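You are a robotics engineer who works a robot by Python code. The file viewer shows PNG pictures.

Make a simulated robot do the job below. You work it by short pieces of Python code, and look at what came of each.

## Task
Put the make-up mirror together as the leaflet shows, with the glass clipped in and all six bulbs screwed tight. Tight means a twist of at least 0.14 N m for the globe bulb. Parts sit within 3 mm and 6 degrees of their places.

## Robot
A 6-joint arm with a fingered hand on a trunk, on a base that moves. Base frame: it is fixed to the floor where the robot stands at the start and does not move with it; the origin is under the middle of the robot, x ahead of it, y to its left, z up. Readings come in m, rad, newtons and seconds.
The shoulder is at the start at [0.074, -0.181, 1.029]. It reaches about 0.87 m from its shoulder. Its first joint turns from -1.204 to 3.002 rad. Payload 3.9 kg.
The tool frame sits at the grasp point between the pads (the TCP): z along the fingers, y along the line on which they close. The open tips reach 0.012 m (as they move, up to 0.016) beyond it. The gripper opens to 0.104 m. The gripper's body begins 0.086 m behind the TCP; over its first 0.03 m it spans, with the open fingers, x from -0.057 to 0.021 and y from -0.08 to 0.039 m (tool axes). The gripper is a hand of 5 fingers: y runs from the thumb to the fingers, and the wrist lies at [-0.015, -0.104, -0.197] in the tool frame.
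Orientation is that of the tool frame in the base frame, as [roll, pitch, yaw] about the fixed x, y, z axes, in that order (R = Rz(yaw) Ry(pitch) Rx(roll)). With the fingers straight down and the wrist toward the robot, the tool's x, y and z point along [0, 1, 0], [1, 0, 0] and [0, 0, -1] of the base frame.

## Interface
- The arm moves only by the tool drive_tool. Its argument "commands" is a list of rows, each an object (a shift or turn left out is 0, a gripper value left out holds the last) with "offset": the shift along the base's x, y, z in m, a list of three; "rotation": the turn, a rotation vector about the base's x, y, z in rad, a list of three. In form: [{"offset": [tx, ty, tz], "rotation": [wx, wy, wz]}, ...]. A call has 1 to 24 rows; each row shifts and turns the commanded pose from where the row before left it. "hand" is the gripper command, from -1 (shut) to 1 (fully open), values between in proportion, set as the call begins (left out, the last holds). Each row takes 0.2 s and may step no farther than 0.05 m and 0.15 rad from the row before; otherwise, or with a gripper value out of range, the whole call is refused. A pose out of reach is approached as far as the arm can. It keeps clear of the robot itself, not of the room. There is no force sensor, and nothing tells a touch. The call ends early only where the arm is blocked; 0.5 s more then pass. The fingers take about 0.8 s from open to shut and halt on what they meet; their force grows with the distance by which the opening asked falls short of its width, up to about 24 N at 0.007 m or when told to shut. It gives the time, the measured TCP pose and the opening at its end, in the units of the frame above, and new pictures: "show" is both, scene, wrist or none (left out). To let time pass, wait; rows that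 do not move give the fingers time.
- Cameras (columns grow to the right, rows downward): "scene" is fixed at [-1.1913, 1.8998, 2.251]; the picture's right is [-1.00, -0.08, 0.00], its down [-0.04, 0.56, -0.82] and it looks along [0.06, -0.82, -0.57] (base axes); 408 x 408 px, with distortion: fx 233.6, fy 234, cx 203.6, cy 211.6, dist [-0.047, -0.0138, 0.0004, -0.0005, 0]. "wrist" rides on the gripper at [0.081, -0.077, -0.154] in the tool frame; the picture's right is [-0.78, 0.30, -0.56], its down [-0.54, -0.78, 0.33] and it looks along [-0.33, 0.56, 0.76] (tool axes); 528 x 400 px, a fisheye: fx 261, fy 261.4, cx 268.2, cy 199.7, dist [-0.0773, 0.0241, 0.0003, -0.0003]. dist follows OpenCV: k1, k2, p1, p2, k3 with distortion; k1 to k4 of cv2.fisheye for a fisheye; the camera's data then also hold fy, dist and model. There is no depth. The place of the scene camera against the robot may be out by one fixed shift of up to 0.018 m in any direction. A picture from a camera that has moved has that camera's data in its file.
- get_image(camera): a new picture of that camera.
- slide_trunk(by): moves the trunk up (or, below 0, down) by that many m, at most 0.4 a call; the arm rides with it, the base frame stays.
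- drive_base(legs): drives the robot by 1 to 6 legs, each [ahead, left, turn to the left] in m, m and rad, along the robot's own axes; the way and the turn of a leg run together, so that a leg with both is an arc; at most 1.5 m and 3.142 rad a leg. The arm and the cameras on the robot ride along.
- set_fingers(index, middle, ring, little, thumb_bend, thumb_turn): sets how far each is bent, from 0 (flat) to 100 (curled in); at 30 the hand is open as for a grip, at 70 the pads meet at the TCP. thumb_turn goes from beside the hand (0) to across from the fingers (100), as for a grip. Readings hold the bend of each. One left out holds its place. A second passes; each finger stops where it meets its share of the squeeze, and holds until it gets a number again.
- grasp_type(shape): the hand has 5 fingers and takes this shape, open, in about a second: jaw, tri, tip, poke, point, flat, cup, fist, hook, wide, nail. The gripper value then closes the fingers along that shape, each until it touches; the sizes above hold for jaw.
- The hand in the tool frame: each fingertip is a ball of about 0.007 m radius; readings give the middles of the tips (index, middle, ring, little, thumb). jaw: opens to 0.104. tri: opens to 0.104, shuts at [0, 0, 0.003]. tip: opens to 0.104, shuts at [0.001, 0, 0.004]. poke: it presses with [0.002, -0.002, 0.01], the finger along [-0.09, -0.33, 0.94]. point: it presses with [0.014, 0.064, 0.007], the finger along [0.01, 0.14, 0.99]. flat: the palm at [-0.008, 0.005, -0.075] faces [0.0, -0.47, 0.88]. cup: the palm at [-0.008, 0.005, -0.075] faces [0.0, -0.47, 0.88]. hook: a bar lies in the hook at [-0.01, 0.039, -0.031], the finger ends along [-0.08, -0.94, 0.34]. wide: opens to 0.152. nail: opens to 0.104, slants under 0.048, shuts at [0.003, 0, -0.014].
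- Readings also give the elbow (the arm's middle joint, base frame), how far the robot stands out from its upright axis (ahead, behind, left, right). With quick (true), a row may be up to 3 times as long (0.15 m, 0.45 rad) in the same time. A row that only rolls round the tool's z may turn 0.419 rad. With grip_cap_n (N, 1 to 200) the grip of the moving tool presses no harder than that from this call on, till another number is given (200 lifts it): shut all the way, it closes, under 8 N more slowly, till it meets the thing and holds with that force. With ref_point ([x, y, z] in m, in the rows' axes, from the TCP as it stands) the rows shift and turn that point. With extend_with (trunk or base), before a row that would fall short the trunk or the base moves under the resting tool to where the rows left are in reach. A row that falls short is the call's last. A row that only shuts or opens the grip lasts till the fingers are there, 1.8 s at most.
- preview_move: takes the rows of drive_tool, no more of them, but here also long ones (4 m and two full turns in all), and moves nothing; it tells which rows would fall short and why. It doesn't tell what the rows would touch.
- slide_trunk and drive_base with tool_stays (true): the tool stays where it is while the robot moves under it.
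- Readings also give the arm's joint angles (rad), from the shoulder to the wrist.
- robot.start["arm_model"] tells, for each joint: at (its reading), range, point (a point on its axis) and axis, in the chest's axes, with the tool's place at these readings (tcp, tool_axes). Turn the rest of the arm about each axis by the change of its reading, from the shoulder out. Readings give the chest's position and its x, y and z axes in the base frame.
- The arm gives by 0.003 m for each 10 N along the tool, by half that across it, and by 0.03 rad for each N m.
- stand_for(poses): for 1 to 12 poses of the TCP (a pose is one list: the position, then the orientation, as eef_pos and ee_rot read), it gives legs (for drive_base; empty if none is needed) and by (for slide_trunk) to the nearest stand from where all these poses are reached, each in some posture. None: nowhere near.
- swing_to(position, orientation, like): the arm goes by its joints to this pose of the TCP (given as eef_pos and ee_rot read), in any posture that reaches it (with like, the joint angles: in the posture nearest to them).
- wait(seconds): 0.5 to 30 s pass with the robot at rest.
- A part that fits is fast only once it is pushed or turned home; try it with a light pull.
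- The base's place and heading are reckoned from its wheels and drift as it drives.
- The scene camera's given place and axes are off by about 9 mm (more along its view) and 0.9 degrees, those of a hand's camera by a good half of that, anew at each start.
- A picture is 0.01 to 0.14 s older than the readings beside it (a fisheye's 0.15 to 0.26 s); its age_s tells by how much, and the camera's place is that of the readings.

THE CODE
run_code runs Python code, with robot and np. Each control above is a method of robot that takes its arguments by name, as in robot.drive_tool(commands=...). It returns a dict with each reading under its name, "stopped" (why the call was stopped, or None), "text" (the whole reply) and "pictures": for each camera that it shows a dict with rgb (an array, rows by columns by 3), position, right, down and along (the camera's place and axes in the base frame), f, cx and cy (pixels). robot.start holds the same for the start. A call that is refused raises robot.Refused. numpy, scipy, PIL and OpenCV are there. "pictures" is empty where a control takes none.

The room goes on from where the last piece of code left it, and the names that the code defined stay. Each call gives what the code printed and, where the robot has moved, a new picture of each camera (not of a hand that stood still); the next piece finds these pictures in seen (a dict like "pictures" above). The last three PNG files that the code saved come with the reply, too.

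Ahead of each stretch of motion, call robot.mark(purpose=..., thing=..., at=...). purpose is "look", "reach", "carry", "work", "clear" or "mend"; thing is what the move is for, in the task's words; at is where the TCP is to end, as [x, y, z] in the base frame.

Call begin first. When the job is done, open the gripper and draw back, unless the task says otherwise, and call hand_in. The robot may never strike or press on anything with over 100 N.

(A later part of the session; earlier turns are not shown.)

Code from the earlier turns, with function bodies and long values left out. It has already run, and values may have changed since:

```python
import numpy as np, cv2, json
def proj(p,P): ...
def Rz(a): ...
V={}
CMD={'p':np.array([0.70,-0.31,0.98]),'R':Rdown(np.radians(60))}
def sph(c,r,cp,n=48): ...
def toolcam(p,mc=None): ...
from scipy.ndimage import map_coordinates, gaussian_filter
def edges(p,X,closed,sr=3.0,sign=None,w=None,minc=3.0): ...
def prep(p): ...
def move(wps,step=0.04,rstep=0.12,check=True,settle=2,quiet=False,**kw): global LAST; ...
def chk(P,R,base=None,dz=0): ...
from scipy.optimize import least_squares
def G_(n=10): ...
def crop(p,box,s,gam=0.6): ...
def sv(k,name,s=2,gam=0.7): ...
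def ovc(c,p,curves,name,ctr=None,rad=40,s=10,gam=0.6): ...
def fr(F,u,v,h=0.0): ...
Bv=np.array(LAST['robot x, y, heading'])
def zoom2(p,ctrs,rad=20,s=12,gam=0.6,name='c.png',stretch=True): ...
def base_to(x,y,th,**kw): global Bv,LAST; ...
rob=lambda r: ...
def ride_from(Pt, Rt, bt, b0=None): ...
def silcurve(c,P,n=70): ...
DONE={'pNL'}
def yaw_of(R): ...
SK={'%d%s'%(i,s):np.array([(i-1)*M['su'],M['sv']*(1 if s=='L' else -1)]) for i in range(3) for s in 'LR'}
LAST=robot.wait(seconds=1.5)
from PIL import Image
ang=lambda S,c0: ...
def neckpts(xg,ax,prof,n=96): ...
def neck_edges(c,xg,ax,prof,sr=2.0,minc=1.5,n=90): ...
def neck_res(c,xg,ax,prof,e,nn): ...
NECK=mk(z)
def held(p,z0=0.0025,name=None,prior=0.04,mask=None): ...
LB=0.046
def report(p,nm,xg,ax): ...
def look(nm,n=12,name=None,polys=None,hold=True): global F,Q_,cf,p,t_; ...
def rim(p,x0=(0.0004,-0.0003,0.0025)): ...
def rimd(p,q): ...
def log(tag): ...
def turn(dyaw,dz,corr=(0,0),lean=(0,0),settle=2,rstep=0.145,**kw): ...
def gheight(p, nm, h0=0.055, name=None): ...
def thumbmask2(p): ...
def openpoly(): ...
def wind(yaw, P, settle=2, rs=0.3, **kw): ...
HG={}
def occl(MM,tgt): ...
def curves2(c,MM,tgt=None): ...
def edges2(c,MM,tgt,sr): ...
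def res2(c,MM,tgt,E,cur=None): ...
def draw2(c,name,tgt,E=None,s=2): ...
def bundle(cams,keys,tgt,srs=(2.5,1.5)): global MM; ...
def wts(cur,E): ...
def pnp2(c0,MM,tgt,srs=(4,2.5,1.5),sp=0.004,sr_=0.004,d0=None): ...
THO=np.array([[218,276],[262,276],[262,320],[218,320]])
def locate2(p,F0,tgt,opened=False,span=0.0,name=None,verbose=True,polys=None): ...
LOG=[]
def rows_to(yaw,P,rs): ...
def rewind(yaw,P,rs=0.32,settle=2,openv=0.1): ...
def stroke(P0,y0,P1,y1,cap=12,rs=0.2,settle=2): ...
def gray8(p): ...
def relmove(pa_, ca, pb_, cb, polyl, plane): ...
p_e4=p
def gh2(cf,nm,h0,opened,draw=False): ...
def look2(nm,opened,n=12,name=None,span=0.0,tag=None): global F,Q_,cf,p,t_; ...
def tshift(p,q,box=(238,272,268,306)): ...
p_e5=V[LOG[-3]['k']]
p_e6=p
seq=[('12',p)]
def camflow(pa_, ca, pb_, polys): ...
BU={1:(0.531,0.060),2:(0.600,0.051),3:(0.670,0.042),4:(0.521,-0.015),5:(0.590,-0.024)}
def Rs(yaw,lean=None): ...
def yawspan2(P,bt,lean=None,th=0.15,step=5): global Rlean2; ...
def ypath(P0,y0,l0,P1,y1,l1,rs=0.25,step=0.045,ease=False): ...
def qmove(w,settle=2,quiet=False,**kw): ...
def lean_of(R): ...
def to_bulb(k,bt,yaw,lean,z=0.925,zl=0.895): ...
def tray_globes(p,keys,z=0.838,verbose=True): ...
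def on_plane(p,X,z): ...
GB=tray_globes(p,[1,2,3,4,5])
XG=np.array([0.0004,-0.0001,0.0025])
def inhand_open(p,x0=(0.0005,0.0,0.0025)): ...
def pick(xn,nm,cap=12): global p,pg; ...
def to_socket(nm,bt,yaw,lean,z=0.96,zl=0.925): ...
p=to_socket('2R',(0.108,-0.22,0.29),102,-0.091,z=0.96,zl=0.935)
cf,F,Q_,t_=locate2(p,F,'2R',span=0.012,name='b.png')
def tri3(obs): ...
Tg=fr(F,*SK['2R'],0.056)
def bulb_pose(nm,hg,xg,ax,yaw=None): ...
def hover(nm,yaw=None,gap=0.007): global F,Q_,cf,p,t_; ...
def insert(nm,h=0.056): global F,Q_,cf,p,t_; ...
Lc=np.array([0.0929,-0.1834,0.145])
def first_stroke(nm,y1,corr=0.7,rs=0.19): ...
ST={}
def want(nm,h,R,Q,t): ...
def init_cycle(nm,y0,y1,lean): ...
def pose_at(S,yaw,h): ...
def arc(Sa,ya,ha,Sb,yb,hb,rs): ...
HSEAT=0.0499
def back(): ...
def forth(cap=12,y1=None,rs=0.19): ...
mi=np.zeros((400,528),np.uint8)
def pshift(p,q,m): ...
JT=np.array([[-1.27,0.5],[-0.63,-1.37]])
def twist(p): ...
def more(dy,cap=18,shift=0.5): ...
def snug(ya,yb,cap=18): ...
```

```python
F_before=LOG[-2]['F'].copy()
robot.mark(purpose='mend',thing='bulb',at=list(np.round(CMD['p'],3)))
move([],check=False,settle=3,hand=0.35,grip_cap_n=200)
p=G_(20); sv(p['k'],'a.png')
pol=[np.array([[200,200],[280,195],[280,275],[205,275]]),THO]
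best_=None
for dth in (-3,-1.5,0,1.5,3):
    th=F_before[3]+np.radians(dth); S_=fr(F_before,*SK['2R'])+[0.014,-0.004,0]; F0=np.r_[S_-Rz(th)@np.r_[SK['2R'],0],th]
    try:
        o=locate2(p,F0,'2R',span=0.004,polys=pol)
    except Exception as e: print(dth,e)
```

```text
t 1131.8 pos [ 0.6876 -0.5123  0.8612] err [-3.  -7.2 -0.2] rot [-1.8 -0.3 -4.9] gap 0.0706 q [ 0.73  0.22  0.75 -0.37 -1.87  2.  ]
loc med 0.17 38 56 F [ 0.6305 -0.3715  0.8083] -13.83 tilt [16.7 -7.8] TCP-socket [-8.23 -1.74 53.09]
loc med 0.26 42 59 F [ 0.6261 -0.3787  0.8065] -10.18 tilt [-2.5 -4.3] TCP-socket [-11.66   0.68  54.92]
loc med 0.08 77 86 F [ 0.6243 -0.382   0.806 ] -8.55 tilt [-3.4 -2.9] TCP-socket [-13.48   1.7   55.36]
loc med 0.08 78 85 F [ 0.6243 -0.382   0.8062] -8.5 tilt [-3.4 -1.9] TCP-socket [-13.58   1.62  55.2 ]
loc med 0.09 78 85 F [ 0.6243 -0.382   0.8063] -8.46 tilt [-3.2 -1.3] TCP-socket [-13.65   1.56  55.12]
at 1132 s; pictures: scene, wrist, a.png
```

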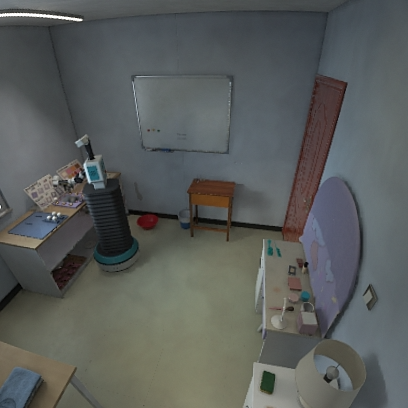

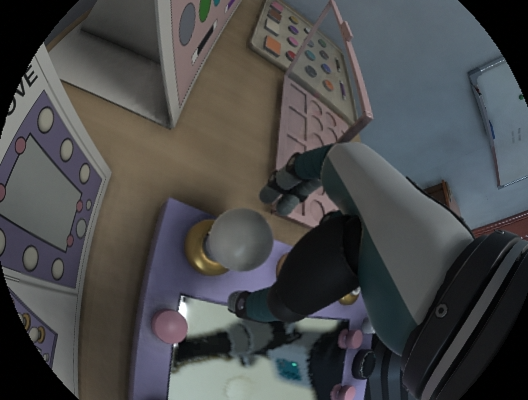

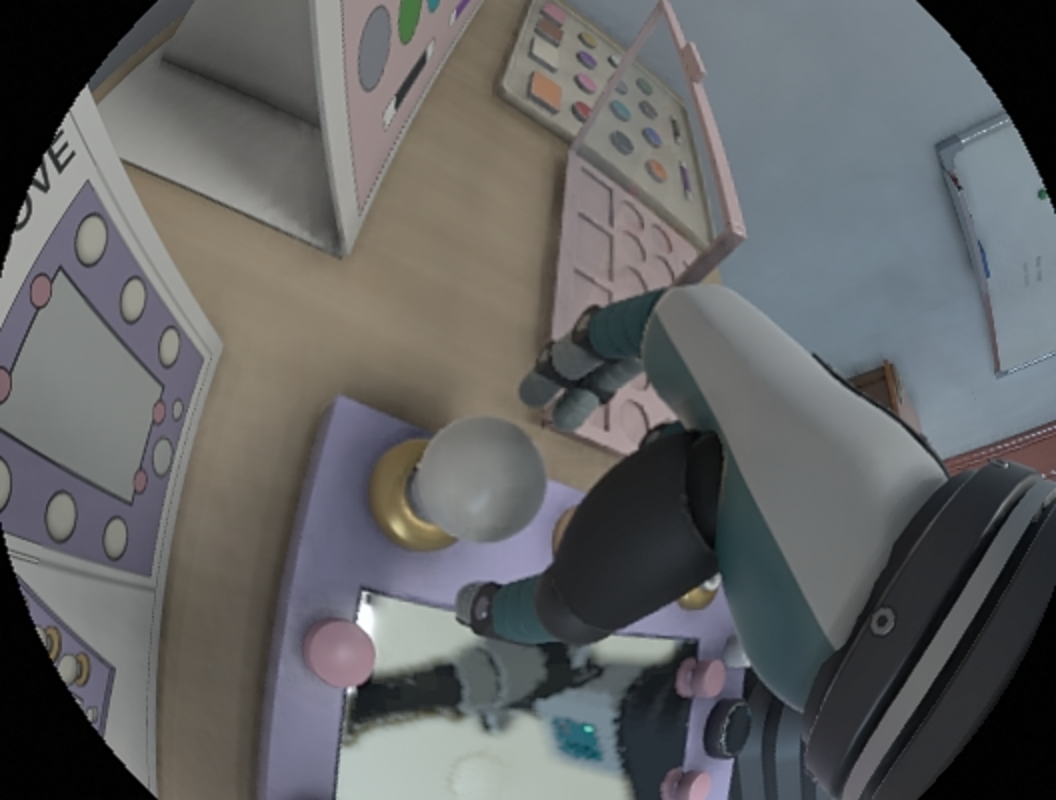

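```python
cf,F,Q_,t_=o
S_=Q_@np.r_[SK['2R'],0.055]+t_; S_[2]=ST['B'][2]-0.001; print(S_,ST['B'])
ST['A']=S_.copy(); ST['B']=S_.copy(); ST['h']=HSEAT
XS=np.array([-0.0002,0.0,0.0025])
robot.mark(purpose='work',thing='bulb',at=list(np.round(S_,3)))
move([pose_at(S_,-92,HSEAT)],step=0.005,settle=2,hand=0.2,grip_cap_n=200)
look2.h=0.05; look2('2R',True,tag='pre'); sv(p['k'],'a.png')
print('globe in tool',np.round(CMD['R'].T@(Q_@np.r_[SK['2R'],look2.h]+t_-CMD['p'])*1000,2))
```

```text
[ 0.7038 -0.5087  0.863 ] [ 0.6908 -0.5052  0.864 ]
t 1132.9 pos [ 0.7017 -0.5146  0.8607] err [-2.6 -5.9  0.4] rot [ 1.6 -0.1 -1.2] gap 0.0635 q [ 0.63  0.22  0.91 -0.45 -1.74  1.69]
loc med 0.09 149 159 F [ 0.6233 -0.3826  0.8056] -8.14 tilt [-0.2  3.1] TCP-socket [ 0.53 -0.02 54.78]
    pre globe h 50.16 side -0.24 r 22.24 med 0.12 67
globe in tool [-0.11 -0.06  4.65]
at 1133 s; pictures: scene, wrist, a.png
```

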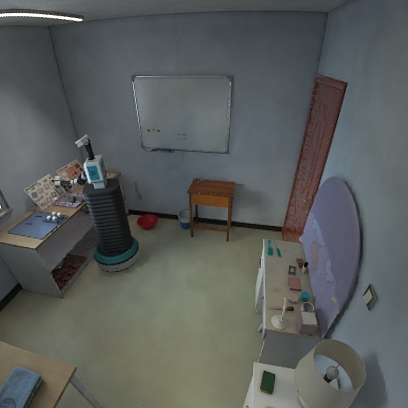

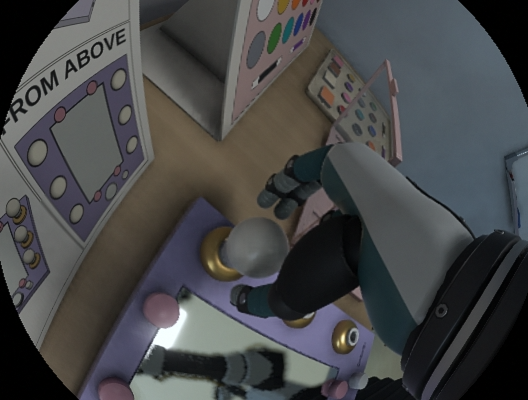

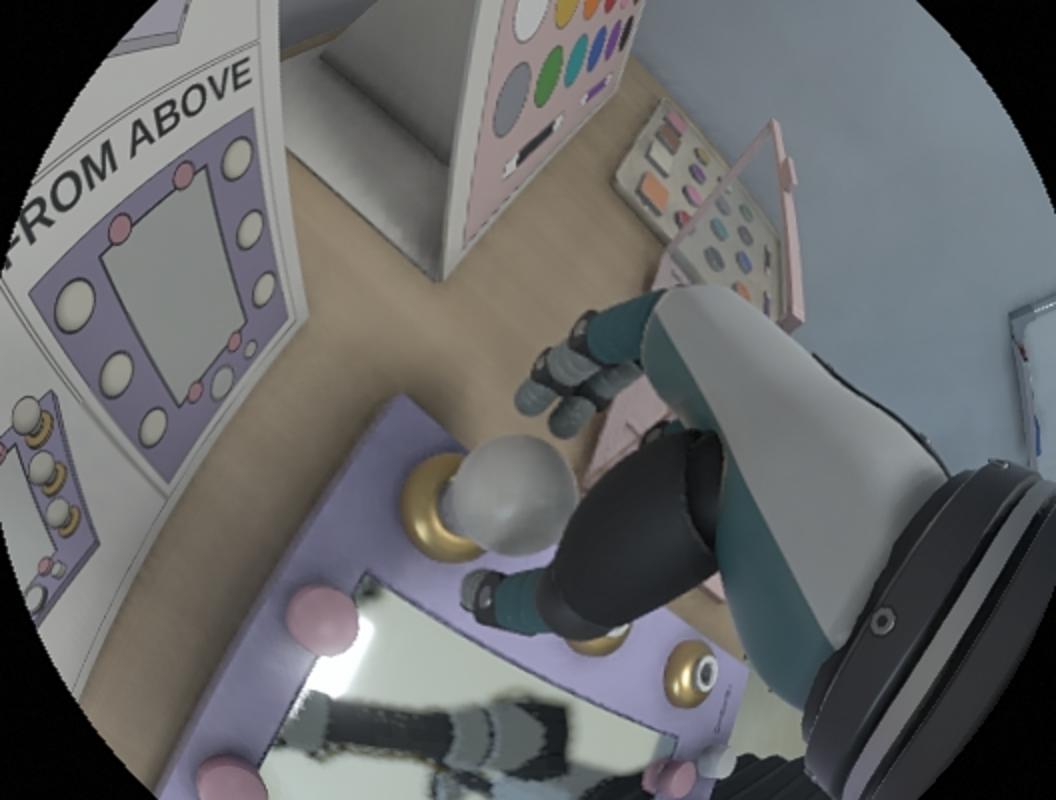

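```python
S_=S_-[0,0,0.002]; ST['A']=S_.copy(); ST['B']=S_.copy()
move([pose_at(S_,-92,HSEAT)],settle=3,check=False,hand=-1,grip_cap_n=15,quiet=True)
p=G_(15); print('gripped',end=''); twist(p); p0_=p
move(arc(S_,-92,HSEAT,S_,-108,HSEAT,0.07),settle=2)
look2('2R',False,tag='snug',n=20); twist(p); seq=[('15',p)]
zoom2(p,[(250,245)],rad=60,s=8,gam=0.8)
```

```text
gripped    thumb dx 0.31 dy -1.82 ( 0.97 ) index px [ 0.98  1.3  -0.5 ] tips x [ 8.9 -9.3  0.1]
t 1135.7 pos [ 0.7008 -0.5152  0.8572] err [-3.4 -6.4 -1.1] rot [-0.6  3.3  5.3] gap 0.0334 q [ 0.76  0.22  0.67 -0.4  -1.78  1.95]
loc med 0.16 116 136 F [ 0.6254 -0.3811  0.8066] -8.95 tilt [-3.6 -2.4] TCP-socket [ 0.45 -0.31 51.73]
    snug globe h 49.88 side -0.31 r 22.27 med 0.11 44
    thumb dx -4.17 dy 0.6 ( 0.9 ) index px [ 0.98 -0.4   0.6 ] tips x [ 9.7 -9.4 -4.3]
box origin 190 185 scale 8
at 1136 s; pictures: scene, wrist, c.png
```

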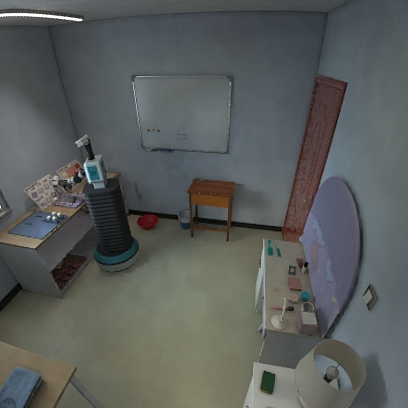

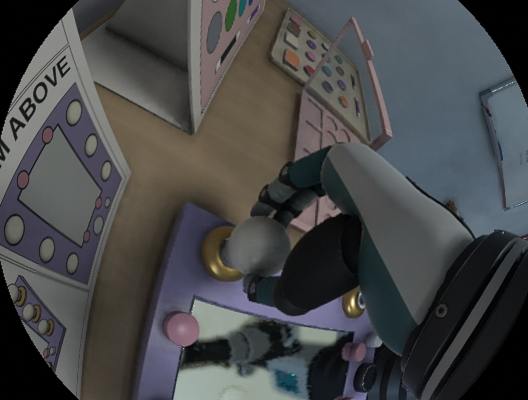

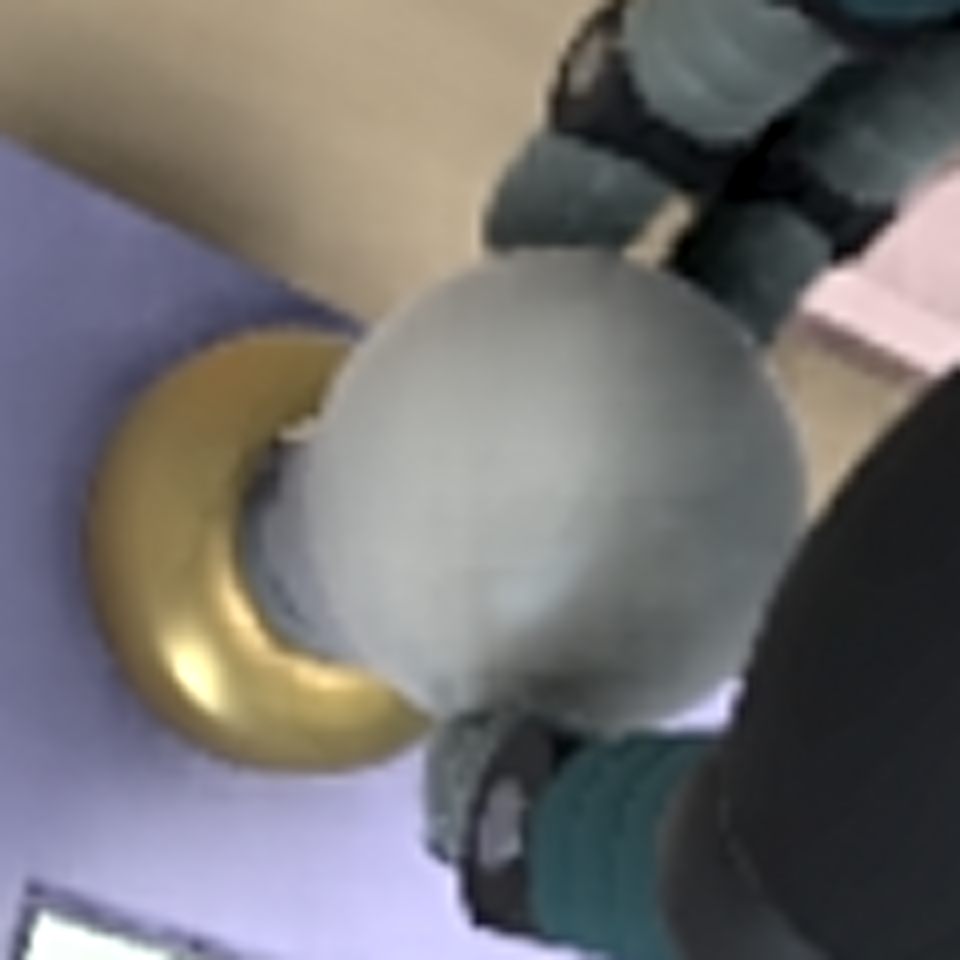

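```python
robot.mark(purpose='clear',thing='bulb',at=list(np.round(CMD['p']+[0,0,0.06],3)))
move([],check=False,settle=3,hand=-1,grip_cap_n=6)
p=G_(20); seq.append(('6',p)); twist(p)
move([],check=False,settle=3,hand=0.1,grip_cap_n=200)
look2('2R',True,tag='rel',n=20); seq.append(('0',p))
PL2=[([(5,190),(30,70),(65,40),(85,100),(122,175),(85,260),(75,330),(20,280)],(np.array([0.215,0,-0.02]),np.array([-0.88,0,0.47]))),([(478,95),(505,85),(525,140),(525,200),(500,195)],1.8),([(275,30),(300,8),(345,50),(360,135),(320,120)],(np.array([0,0,-0.01]),np.array([0,0,1.]))),([(150,250),(185,195),(205,215),(195,300),(215,305),(190,380),(135,380)],(np.array([0,0,0.004]),np.array([0,0,1.]))),([(190,130),(210,5),(265,5)],0.24)]
for nm_,q in seq[:-1]:
    dt,dr=camflow(p,cf,q,PL2); print(nm_,'TCP shift mm',np.round(dt*1000,2),'turn mrad',np.round(dr*1000,2))
sv(p['k'],'a.png')
```

```text
t 1136.7 pos [ 0.7005 -0.515   0.8572] err [-3.7 -6.2 -1.1] rot [-0.6  3.3  3.3] gap 0.0363 q [ 0.76  0.22  0.67 -0.4  -1.78  1.95]
    thumb dx -1.52 dy -0.47 ( 0.91 ) index px [0.97 0.9  0.  ] tips x [ 9.1 -9.4 -1.8]
t 1138.1 pos [ 0.7015 -0.5144  0.8595] err [-2.7 -5.6  1.2] rot [ 0.9  0.8 -3.9] gap 0.0581 q [ 0.77  0.22  0.67 -0.4  -1.79  1.95]
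loc med 0.17 121 139 F [ 0.6239 -0.3822  0.8057] -8.61 tilt [-3.9 -1.7] TCP-socket [ 1.1   0.47 52.68]
    rel globe h 48.93 side -0.3 r 22.17 med 0.13 69
15 TCP shift mm [-0.61 -0.63 -1.04] turn mrad [-2.47 -0.33  8.64]
6 TCP shift mm [-1.2  -0.56 -0.81] turn mrad [-0.21  3.15  8.06]
at 1138 s; pictures: scene, wrist, a.png
```

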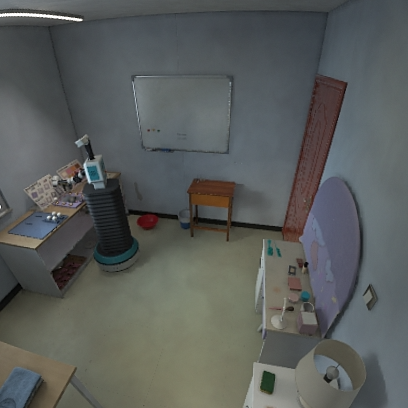

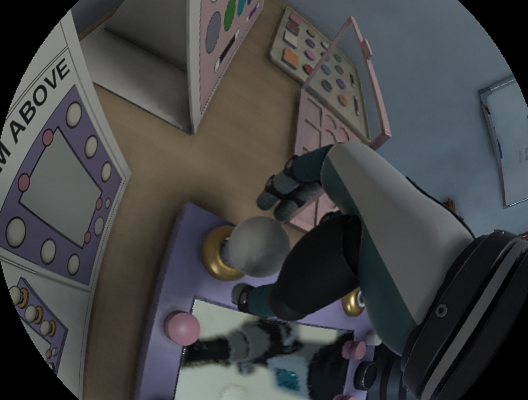

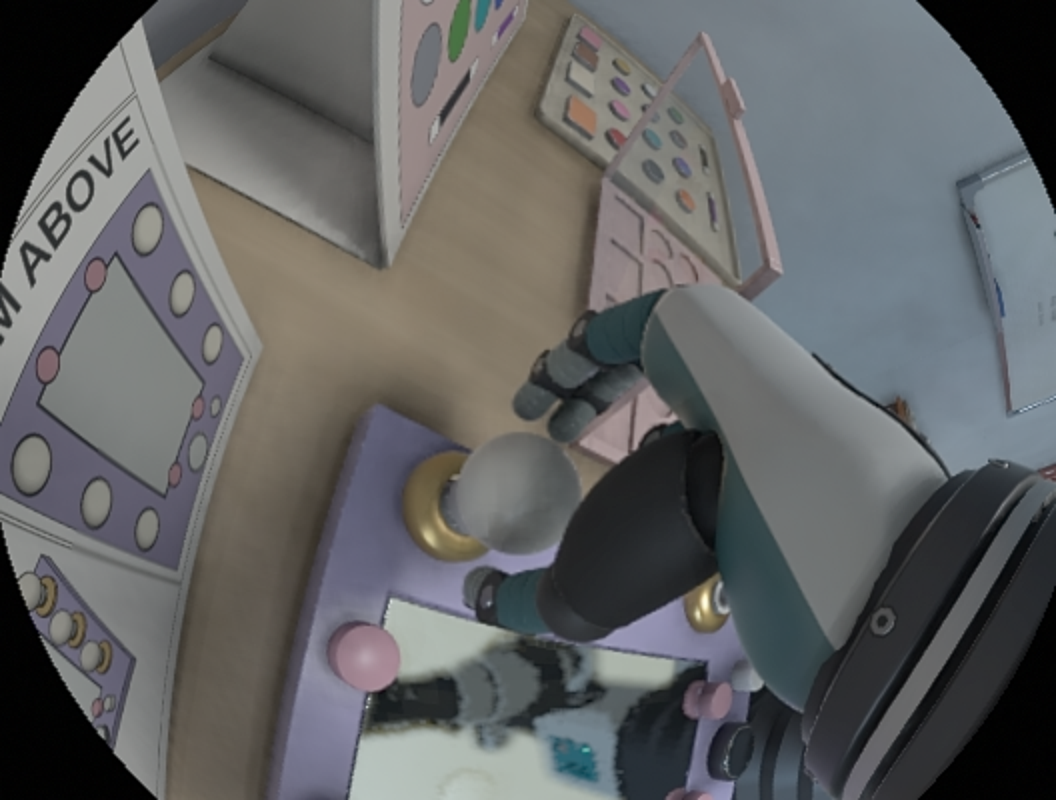

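```python
DONE.add('b2R'); HG['2R']=0.0498; F=np.array([0.6238,-0.3823,0.8065,np.radians(-8.45)])
P=fr(F,*SK['1R'],0.055); print(P)
for bx,by in [(0.11,-0.09),(0.10,-0.11),(0.09,-0.13)]:
    d=P[:2]-[bx,by]; b=np.arctan2(d[1],d[0])
    for rb in (0.72,0.75,0.78): print((bx,by,round(b+rb,2)),round(np.linalg.norm(d),3),yawspan2(P,(bx,by,b+rb),lean=-0.05))
def to_bulb(k,bt,yaw,lean,z=0.925,zl=0.895,away=(0,0)):
    Pl,Rl=ride_from(np.r_[BU[k],z],Rs(yaw,lean),np.array(bt)); yl=yaw+np.degrees(Bv[2]-bt[2])
    m1,m2=chk(Pl,Rl)[0],chk(np.r_[BU[k],0.838],Rs(yaw,lean),bt)[0]; print('margins',m1,m2,np.round(Pl,3),round(yl)); assert m1>0.1 and m2>0.2
    P0=CMD['p'].copy(); y0=yaw_of(CMD['R']); l0=lean_of(CMD['R']); a=np.array(away)
    P1=P0+np.r_[0.004*a,0.02]; P2=P0+np.r_[0.025*a,0.046]; P3=P2+(Pl-P2)*0.3; P3[2]=0.5*(P2[2]+z)
    w=[(P1,CMD['R']),(P2,Rs(y0+4,l0))]+ypath(P2,y0+4,l0,P3,y0+30,l0)+ypath(P3,y0+30,l0,Pl,yl,lean,rs=0.28)
    print('least margin on the way',min(chk(*q)[0] for q in w))
    robot.mark(purpose='reach',thing='bulb',at=[BU[k][0],BU[k][1],0.838])
    qmove(w,settle=0)
    base_to(*bt)
    move([(np.r_[BU[k],zl],Rs(yaw,lean))],settle=3)
    return G_()
print(BU)
p=to_bulb(5,(0.08,-0.10,0.8),127,np.radians(-1),away=(0.15,1.0)); sv(p['k'],'a.png')
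```

```text
[ 0.6071 -0.4945  0.8615]
(0.11, -0.09, np.float64(0.04)) 0.641 (220, -130, 90, 1.01)
(0.11, -0.09, np.float64(0.07)) 0.641 (215, -120, 95, 1.01)
(0.11, -0.09, np.float64(0.1)) 0.641 (215, -115, 100, 1.01)
(0.1, -0.11, np.float64(0.07)) 0.636 (215, -120, 95, 1.0)
(0.1, -0.11, np.float64(0.1)) 0.636 (215, -115, 100, 1.01)
(0.1, -0.11, np.float64(0.13)) 0.636 (215, -110, 105, 1.01)
(0.09, -0.13, np.float64(0.11)) 0.633 (215, -115, 100, 1.0)
(0.09, -0.13, np.float64(0.14)) 0.633 (215, -110, 105, 1.0)
(0.09, -0.13, np.float64(0.17)) 0.633 (210, -105, 105, 1.01)
{1: (np.float64(0.5366155025811217), np.float64(0.06067304238804687)), 2: (np.float64(0.6058373271840795), np.float64(0.05096993540013152)), 3: (np.float64(0.675787367099884), np.float64(0.041371233684162095)), 4: (np.float64(0.5261093764129796), np.float64(-0.013842583939639901)), 5: (np.float64(0.5954590049327628), np.float64(-0.023695086411898866))}
margins 0.3 0.37 [ 0.598 -0.404  0.925] 98
least margin on the way 0.11
t 1142.5 pos [ 0.5954 -0.4101  0.9232] err [-2.4 -6.2 -1.8] rot [ 5.3  2.2 -1.1] gap 0.0581 q [ 0.22  0.7   1.78  1.36 -1.69 -1.13]
t 1144.4 stopped None pos [ 0.5998 -0.0382  0.925 ] rot [ 3.136  0.016 -2.51 ] gap 0.0576 q [ 0.22  0.7   0.    1.78  1.36 -1.68 -1.13] bend [48.0, 48.0, 95.0, 96.0, 48.0, 100.0]
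base [0.0811, -0.1015, 0.785] [0.473, 0.322, 0.284, 0.481]
ridden cmd - reading [-2.2  5.2  0. ] [-3.7 -4.5 -0.9] None
t 1145.3 pos [ 0.5975 -0.0273  0.8939] err [ 2.  -3.6 -1.1] rot [4.2 3.7 1.9] gap 0.0576 q [ 0.23  0.61  1.7   1.26 -1.7  -1.21]
at 1145 s; pictures: scene, wrist, a.png
```

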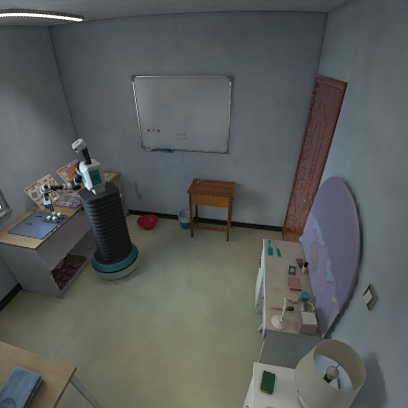

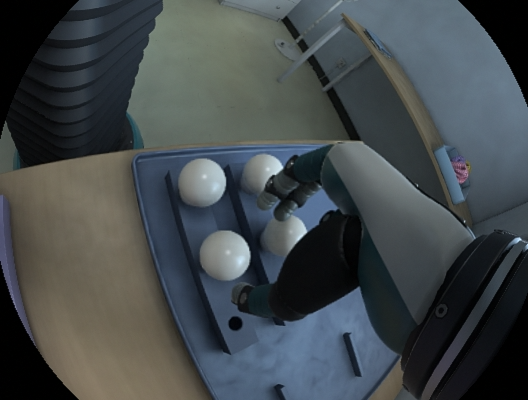

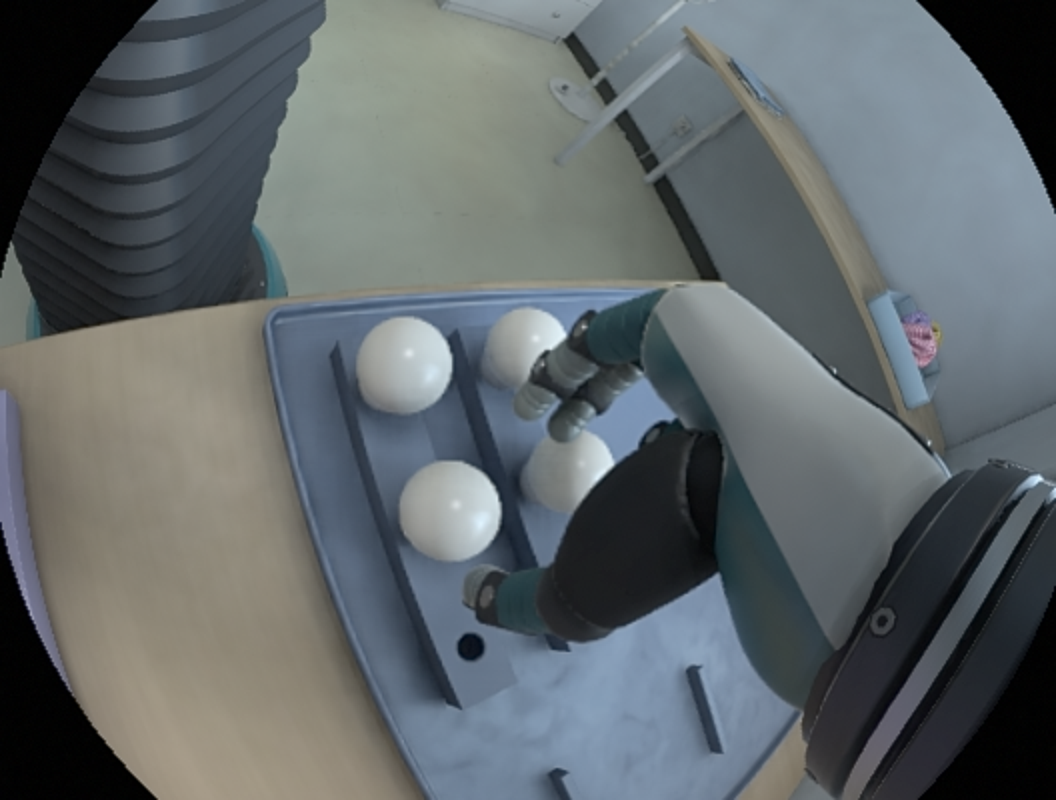

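```python
def rim_open(p,x0,sig=0.0012):
    # globe between the open fingers: tool axes, depth held near x0's
    ct=prep(toolcam(p)); x=np.array(x0,float)
    for sr in (3,2,1.2):
        S=sph(x,0.0224,ct['position'],120); a=ang(proj(ct,S),proj(ct,x[None])[0]); use=((a>-155)&(a<-8))|((a>58)&(a<120))
        i,e,n,st=edges(ct,S,True,sr,minc=4); m=use[i]; i,e,n=i[m],e[m],n[m]
        s=least_squares(lambda y: np.r_[rob(np.sum((proj(ct,sph(y,0.0224,ct['position'],120)[i])-e)*n,1)/0.3),(y[2]-x0[2])/(0.2*sig)],x,x_scale=0.001); x=s.x
    print('globe in tool',np.round(x*1000,2),'med',round(float(np.median(np.abs(s.fun[:-1])))*0.3,2),len(i)); return x
def down_to(k,keys,ref):
    global p,GB
    GB=tray_globes(p,keys); zs=np.median([g[2] for g in GB.values()]); g=on_plane(p,GB[k],0.5*(zs+GB[k][2]))
    d=np.mean([GB[j][:2]-BU[j] for j in GB],0)
    for j in BU: BU[j]=tuple(np.array(BU[j])+d)
    Rp=CMD['R'].copy(); Tp=g-Rp@XG
    move([(Tp+[0,0,0.033],Rp,0.025),(Tp+[0,0,0.0003],Rp,0.012)],settle=3)
    p=G_(15)
    if ref:
        G2=tray_globes(p,ref); g=g+np.mean([G2[j]-GB[j] for j in ref],0)
    xn=CMD['R'].T@(g-CMD['p']); print('by neighbours',np.round(xn*1000,2)); x=rim_open(p,xn)
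    zoom2(p,[(255,248)],rad=60,s=6,gam=0.7); return xn,x
xn,x=down_to(5,[4,5],[4])
```

```text
4 [ 0.5235 -0.013   0.8376] med 0.077 72
5 [ 0.5929 -0.0233  0.8383] med 0.063 57
t 1146.8 pos [ 0.5959 -0.0283  0.8393] err [ 2.8 -5.3 -1.7] rot [3.4 3.1 0.9] gap 0.0576 q [ 0.22  0.53  1.58  1.17 -1.64 -1.34]
4 [ 0.523  -0.0115  0.8378] med 0.065 70
by neighbours [-0.21  1.4   2.67]
globe in tool [-0.14  1.64  2.77] med 0.07 66
box origin 195 188 scale 6
at 1147 s; pictures: scene, wrist, c.png
```

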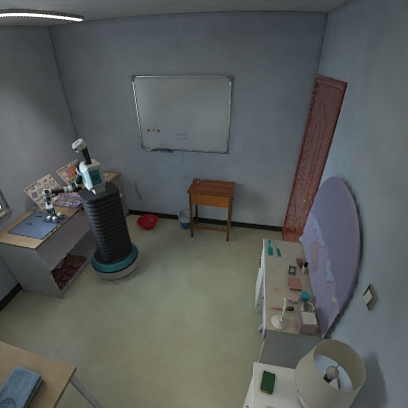

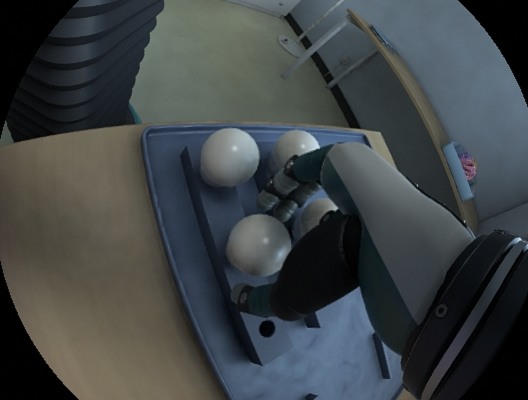

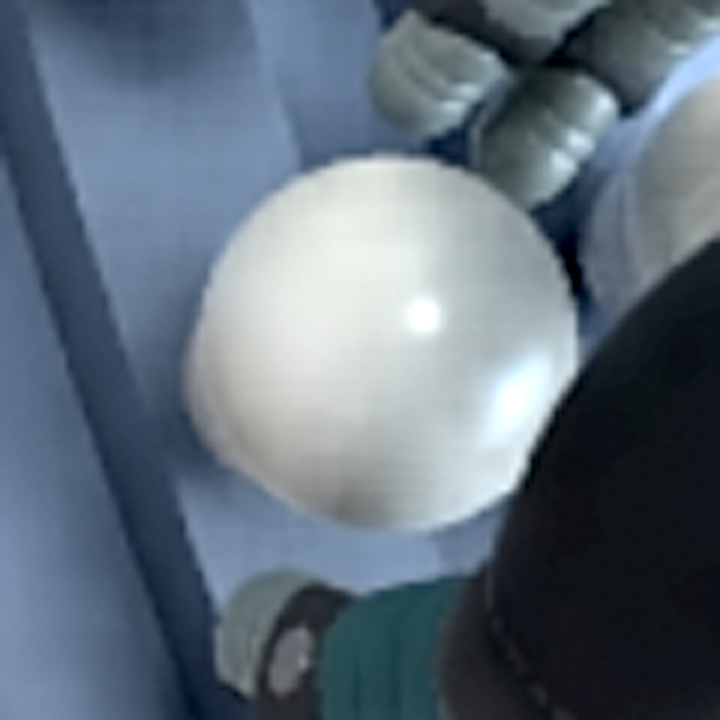

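```python
XG=np.array([0.0003,0.0003,0.0025])
pick(0.5*(x+xn),'1R'); ph=p
xh,ah=held(p,name='a.png')
zoom2(p,[(255,248)],rad=60,s=6,gam=0.7)
```

```text
t 1149.1 pos [ 0.5958 -0.0254  0.8395] err [ 3.  -3.7 -1.3] rot [4.2 3.7 0.9] gap 0.0353 q [ 0.22  0.53  1.57  1.17 -1.64 -1.34]
t 1150.7 pos [ 0.5941 -0.0254  0.8912] err [ 1.3 -3.7  0.4] rot [3.4 3.1 0.9] gap 0.035 q [ 0.22  0.6   1.71  1.25 -1.69 -1.21]
globe in tool [-1.05  2.68  7.44] med 0.18 48
globe [1.25 0.26 2.5 ] axis mrad [-25. -19.] 22 med 0.17
box origin 195 188 scale 6
at 1151 s; pictures: scene, wrist, a.png, c.png
```

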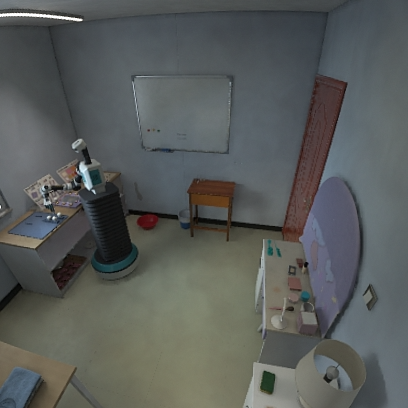

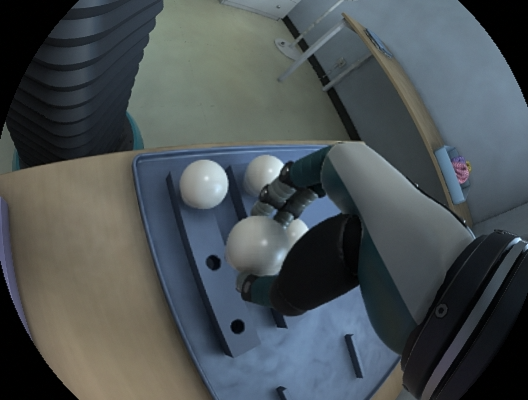

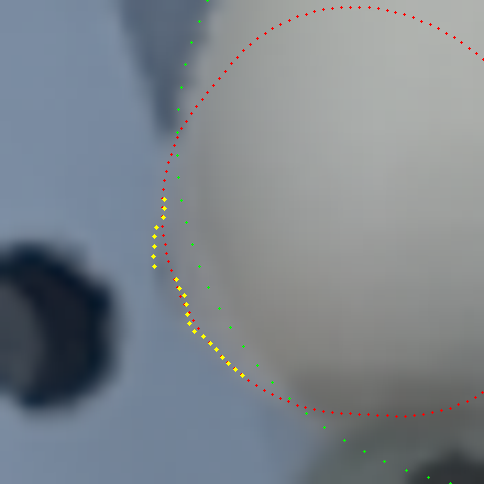

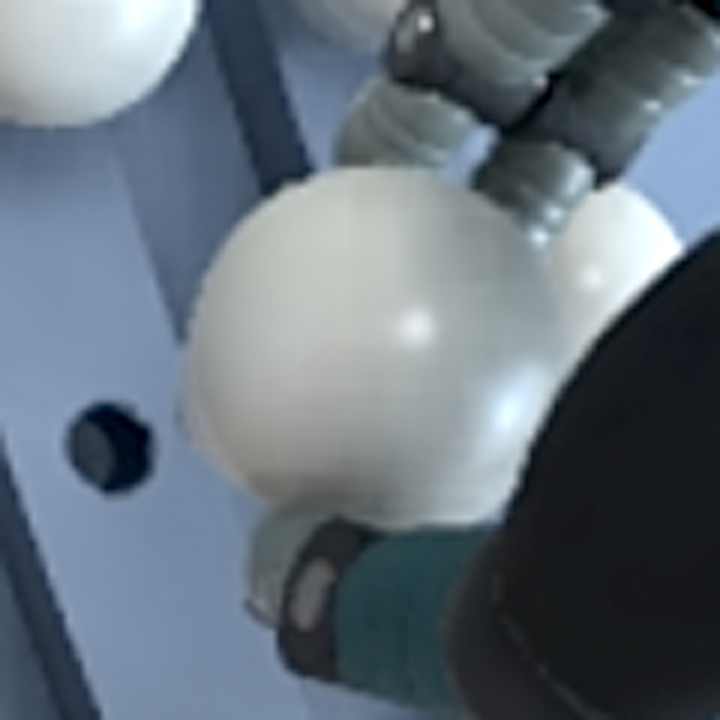

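```python
def held(p,z0=0.0025,name=None,prior=0.05,w0=(0.03,0.0)):
    ct=prep(toolcam(p)); x=np.array([0.0004,0.0003,z0]); r=0.0224
    for sr in (2.5,1.5,1.0):
        S=sph(x,r,ct['position'],120); a=ang(proj(ct,S),proj(ct,x[None])[0]); use=((a>-158)&(a<-8))|((a>58)&(a<72))
        i,e,n,st=edges(ct,S,True,sr,minc=5); m=use[i]; i,e,n=i[m],e[m],n[m]
        s=least_squares(lambda y: np.r_[rob(np.sum((proj(ct,sph(y,r,ct['position'],120)[i])-e)*n,1)/0.3),(y[2]-z0)/0.0003],x,x_scale=0.001); x=s.x
    medg=np.median(np.abs(s.fun[:-1]))*0.3; eg=e
    w=np.array(w0,float); axf=lambda w: np.r_[w,1.]
    for sr in (2.5,1.5):
        e,nn,st=neck_edges(ct,x,axf(w),NECK,sr,n=140)
        s=least_squares(lambda w: np.r_[rob(neck_res(ct,x,axf(w),NECK,e,nn)/0.3),(w-w0)/prior],w,x_scale=0.02); w=s.x
    print('globe',np.round(x*1000,2),round(medg,2),len(eg),'axis mrad',np.round(w*1000),len(e),'med',round(float(np.median(np.abs(neck_res(ct,x,axf(w),NECK,e,nn)))),2),'tip',np.round((x+LB*axf(w))[:2]*1000,2))
    im=ovc(ct,p,[silcurve(ct,neckpts(x,axf(w),NECK),140),sph(x,r,ct['position'],96)],None,ctr=(232,255),rad=22,s=11,gam=0.6)
    for q in e: cv2.circle(im,(int((q[0]-210+0.5)*11),int((q[1]-233+0.5)*11)),2,(255,255,0),-1)
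    held.im=im
    if name: Image.fromarray(im).save(name)
    return x,axf(w)/np.linalg.norm(axf(w))
print('bulb 1'); held(V[420]); held(V[423])
xh,ah=held(ph); i1=held.im
NM='1R'
p=to_socket('1R',(0.10,-0.11,0.10),98,-0.01,z=0.95,zl=0.915); sv(p['k'],'a.png')
cf,F,Q_,t_=locate2(p,F,NM,span=0.012)
x2,a2=held(p); Image.fromarray(np.hstack([i1,held.im])).save('c.png')
Tg=fr(F,*SK[NM],0.056); print([(y,chk(Tg,Rs(y,-0.02))[0]) for y in (108,104,100,96,60,0,-60,-100,-108,-112,-116,-120,-124)])
```

```text
bulb 1
globe [0.77 0.4  2.46] 0.12 47 axis mrad [ 44. -15.] 32 med 0.12 tip [ 2.78 -0.31]
globe [ 0.75 -0.27  2.32] 0.11 47 axis mrad [37. -6.] 29 med 0.17 tip [ 2.43 -0.54]
globe [ 0.72 -0.18  2.73] 0.14 50 axis mrad [-12.   1.] 21 med 0.16 tip [ 0.18 -0.14]
margins 0.01 0.18 [ 0.717 -0.078  0.95 ] 137 xmax 0.719
Traceback (most recent call last):
  File "code608", line 21, in <module>
    p=to_socket('1R',(0.10,-0.11,0.10),98,-0.01,z=0.95,zl=0.915); sv(p['k'],'a.png')
  File "code590", line 5, in to_socket
    m1,m2=chk(Pl,Rl)[0],chk(Tg,Rs(yaw,lean),bt)[0]; xm=max(a[0] for a in sw); print('margins',m1,m2,np.round(Pl,3),round(yl),'xmax',round(xm,3)); assert m1>0.08 and m2>0.1 and xm<0.8
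                                                                                                                                                         ^^^^^^^^^^^^^^^^^^^^^^^^^^^^^
AssertionError
at 1151 s; pictures: none, as the robot has not moved
```

```python
def to_socket(nm,bt,yaw,lean,z=0.96,zl=0.925,ylow=None):
    Tg=fr(F,*SK[nm],0.06)
    Pl,Rl=ride_from(np.r_[Tg[:2],z],Rs(yaw,lean),np.array(bt)); yl=yaw+np.degrees(Bv[2]-bt[2])
    sw=[Rz((bt[2]-Bv[2])*s)@(Pl-[Bv[0],Bv[1],0])+np.r_[Bv[:2]+(np.array(bt[:2])-Bv[:2])*s,0] for s in np.linspace(0,1,21)]
    m1,m2=chk(Pl,Rl)[0],chk(Tg,Rs(yaw,lean),bt)[0]; xm=max(a[0] for a in sw); print('margins',m1,m2,np.round(Pl,3),round(yl),'xmax',round(xm,3)); assert m1>0.08 and m2>0.1 and xm<0.8
    P0=CMD['p'].copy(); y0=yaw_of(CMD['R']); l0=lean_of(CMD['R']); P1=P0+(Pl-P0)*0.2; P1[2]=z-0.025; y1=y0+0.2*(yl-y0)
    robot.mark(purpose='carry',thing='bulb',at=list(np.round(Tg,3)))
    move([(P1,Rs(y1,l0))]+ypath(P1,y1,l0,Pl,yl,lean,rs=0.14,step=0.04),step=0.048,rstep=0.149,settle=0)
    assert LAST['finger_gap']>0.03
    base_to(*bt)
    move([(np.r_[Tg[:2],zl],Rs(yaw if ylow is None else ylow,lean))],settle=3)
    return G_(20)
p=to_socket('1R',(0.10,-0.11,0.10),86,0.0,z=0.95,zl=0.915,ylow=92); sv(p['k'],'a.png')
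cf,F,Q_,t_=locate2(p,F,NM,span=0.012)
x2,a2=held(p,w0=(0,0)); Image.fromarray(np.hstack([i1,held.im])).save('c.png')
Tg=fr(F,*SK[NM],0.056); print([(y,chk(Tg,Rs(y,0.0))[0]) for y in (108,104,100,96,60,0,-60,-100,-108,-112,-116,-120,-124)])
```

```text
margins 0.15 0.27 [ 0.717 -0.078  0.95 ] 125 xmax 0.719
t 1152.6 pos [ 0.7175 -0.0793  0.9478] err [ 0.4 -0.9 -2.2] rot [3.9 7.7 3.4] gap 0.035 q [ 0.6   0.71  1.21  1.29 -1.86 -1.44]
t 1154.9 stopped None pos [ 0.6149 -0.4832  0.9481] rot [ 3.133 -0.004  3.095] gap 0.0349 q [ 0.6   0.71  0.    1.22  1.29 -1.86 -1.44] bend [56.0, 58.0, 100.0, 100.0, 55.0, 100.0]
base [0.1015, -0.1101, 0.115] [0.529, 0.3, 0.285, 0.589]
ridden cmd - reading [-0.5 -3.8  1.9] [-8.8 -3.6 -8.2] None
t 1156.4 pos [ 0.6091 -0.4922  0.915 ] err [2.  2.3 0. ] rot [6.5 1.3 9.7] gap 0.0343 q [ 0.62  0.68  1.09  1.22 -1.87 -1.62]
loc med 0.17 345 397 F [ 0.6224 -0.3895  0.8061] -9.07 tilt [-5.1  4.9] TCP-socket [  2.14   6.89 108.9 ]
globe [ 0.57 -0.36  2.59] 0.12 52 axis mrad [-17. -14.] 24 med 0.11 tip [-0.23 -1.02]
[(108, -1), (104, np.float64(0.08)), (100, np.float64(0.17)), (96, np.float64(0.19)), (60, np.float64(0.63)), (0, np.float64(0.71)), (-60, np.float64(0.47)), (-100, np.float64(0.24)), (-108, np.float64(0.19)), (-112, np.float64(0.16)), (-116, np.float64(0.14)), (-120, np.float64(0.12)), (-124, np.float64(0.1))]
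at 1156 s; pictures: scene, wrist, a.png, c.png
```

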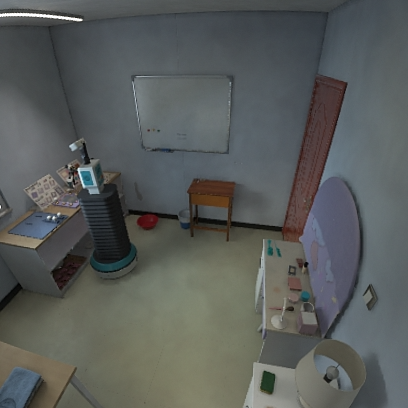

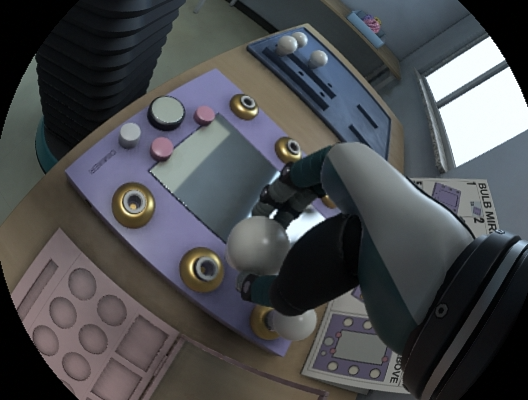

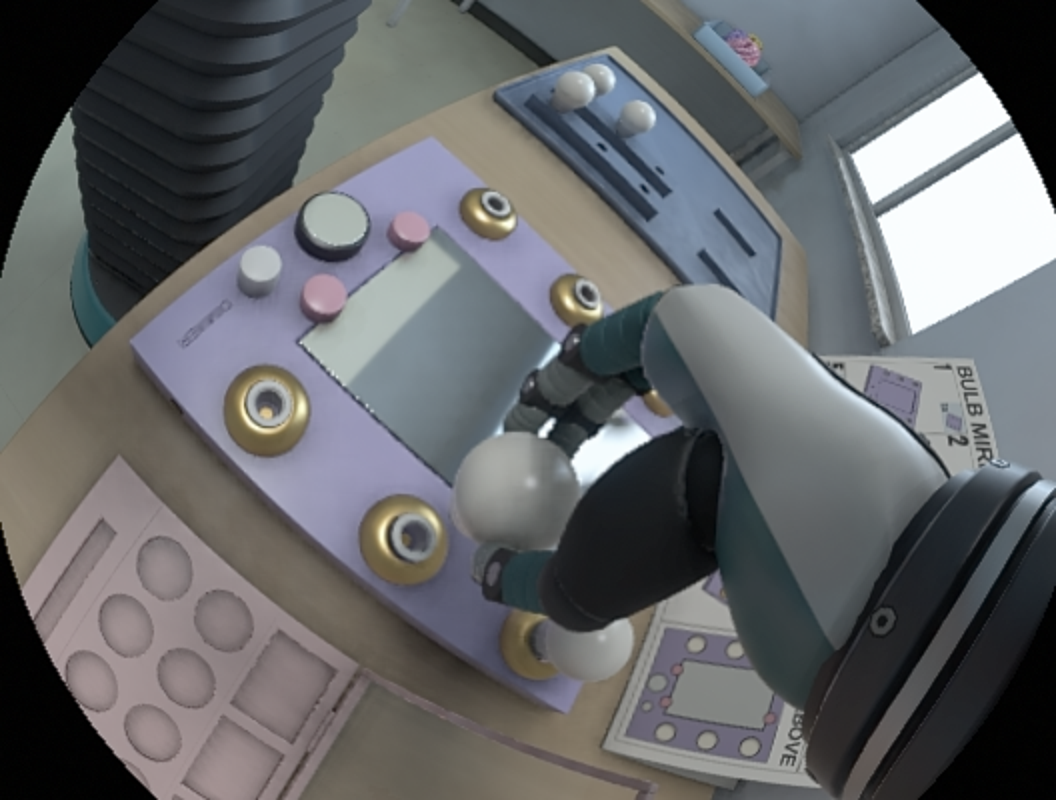

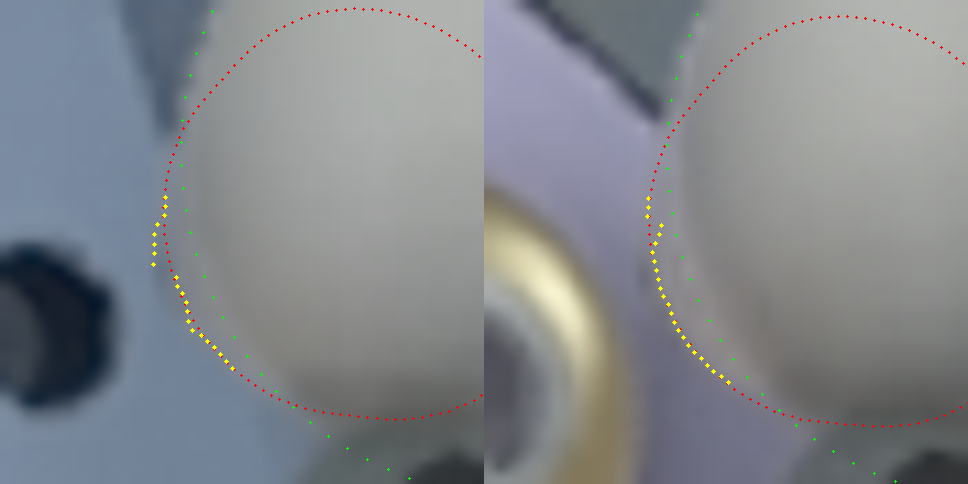

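```python
xg=np.array([0.0005,-0.0002,0.0025]); ax=np.array([-0.013,-0.007,1.]); ax/=np.linalg.norm(ax)
hover(NM,98); x2,a2=held(p,w0=(-0.013,-0.007))
```

```text
t 1157.7 pos [ 0.6044 -0.4979  0.8781] err [-0.2  3.  -1.3] rot [8.1 2.4 9.9] gap 0.0343 q [ 0.72  0.61  0.83  1.07 -1.88 -1.87]
loc med 0.08 293 341 F [ 0.6251 -0.3893  0.8065] -9.32 tilt [-4.5  7.3] TCP-socket [-1.76 -0.45 72.96]
globe-socket [-2.22 -0.77] h 70.46 | tip [-2.34 -0.57] h 24.5 | lean mrad [-3.  4.]
globe [ 0.19 -0.14  2.78] 0.13 52 axis mrad [60. -5.] 32 med 0.15 tip [ 2.94 -0.38]
at 1158 s; pictures: scene, wrist, c.png
```

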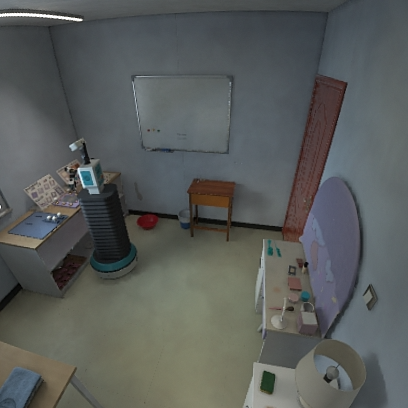

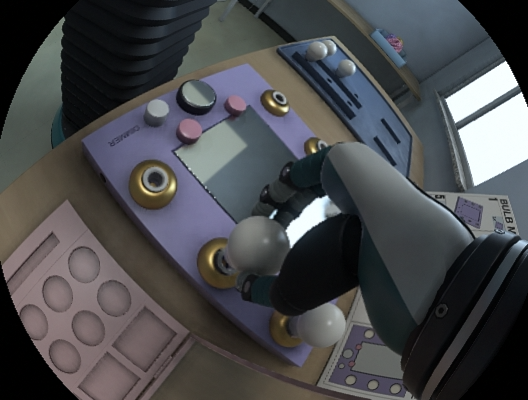

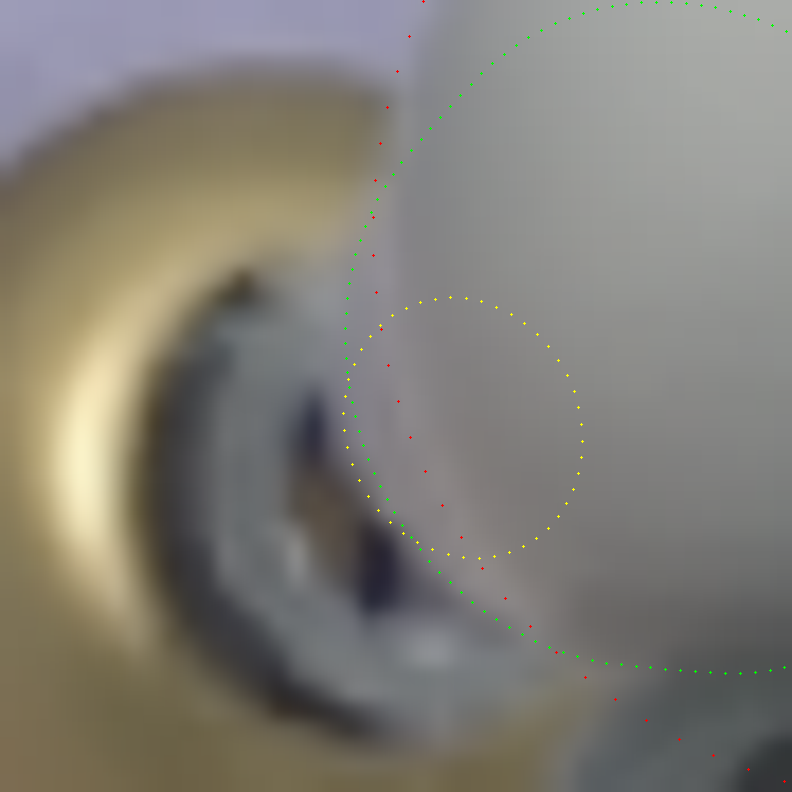

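```python
def enh(q,box=(214,238,242,274),s=14):
    a=np.array(q['rgb'],np.float32)[box[1]:box[3],box[0]:box[2]]; a=cv2.resize(a,None,fx=s,fy=s,interpolation=cv2.INTER_CUBIC)
    lo,hi=np.percentile(a,(1,90),axis=(0,1)); a=np.clip((a-lo)/(hi-lo),0,1); im=(a*255).astype(np.uint8)
    for x in range(215,242,5): cv2.line(im,(int((x-box[0]+0.5)*s),0),(int((x-box[0]+0.5)*s),8),(255,0,0),1); cv2.putText(im,str(x),(int((x-box[0])*s)-8,20),0,0.35,(255,0,0))
    for y in range(240,274,5): cv2.putText(im,str(y),(0,int((y-box[1]+0.5)*s)+4),0,0.35,(255,0,0))
    return im
k=p['k']; print(k,ph['k'])
kk2=[l['k'] for l in LOG if l['nm']=='2R' and l['tag']=='in'][0]
Image.fromarray(np.vstack([np.hstack([enh(V[j]) for j in (420,423,kk2-2,kk2-1)]),np.hstack([enh(V[j]) for j in (ph['k']-1,ph['k'],k-1,k)])])).save('a.png')
```

```text
475 473
at 1158 s; pictures: a.png
```

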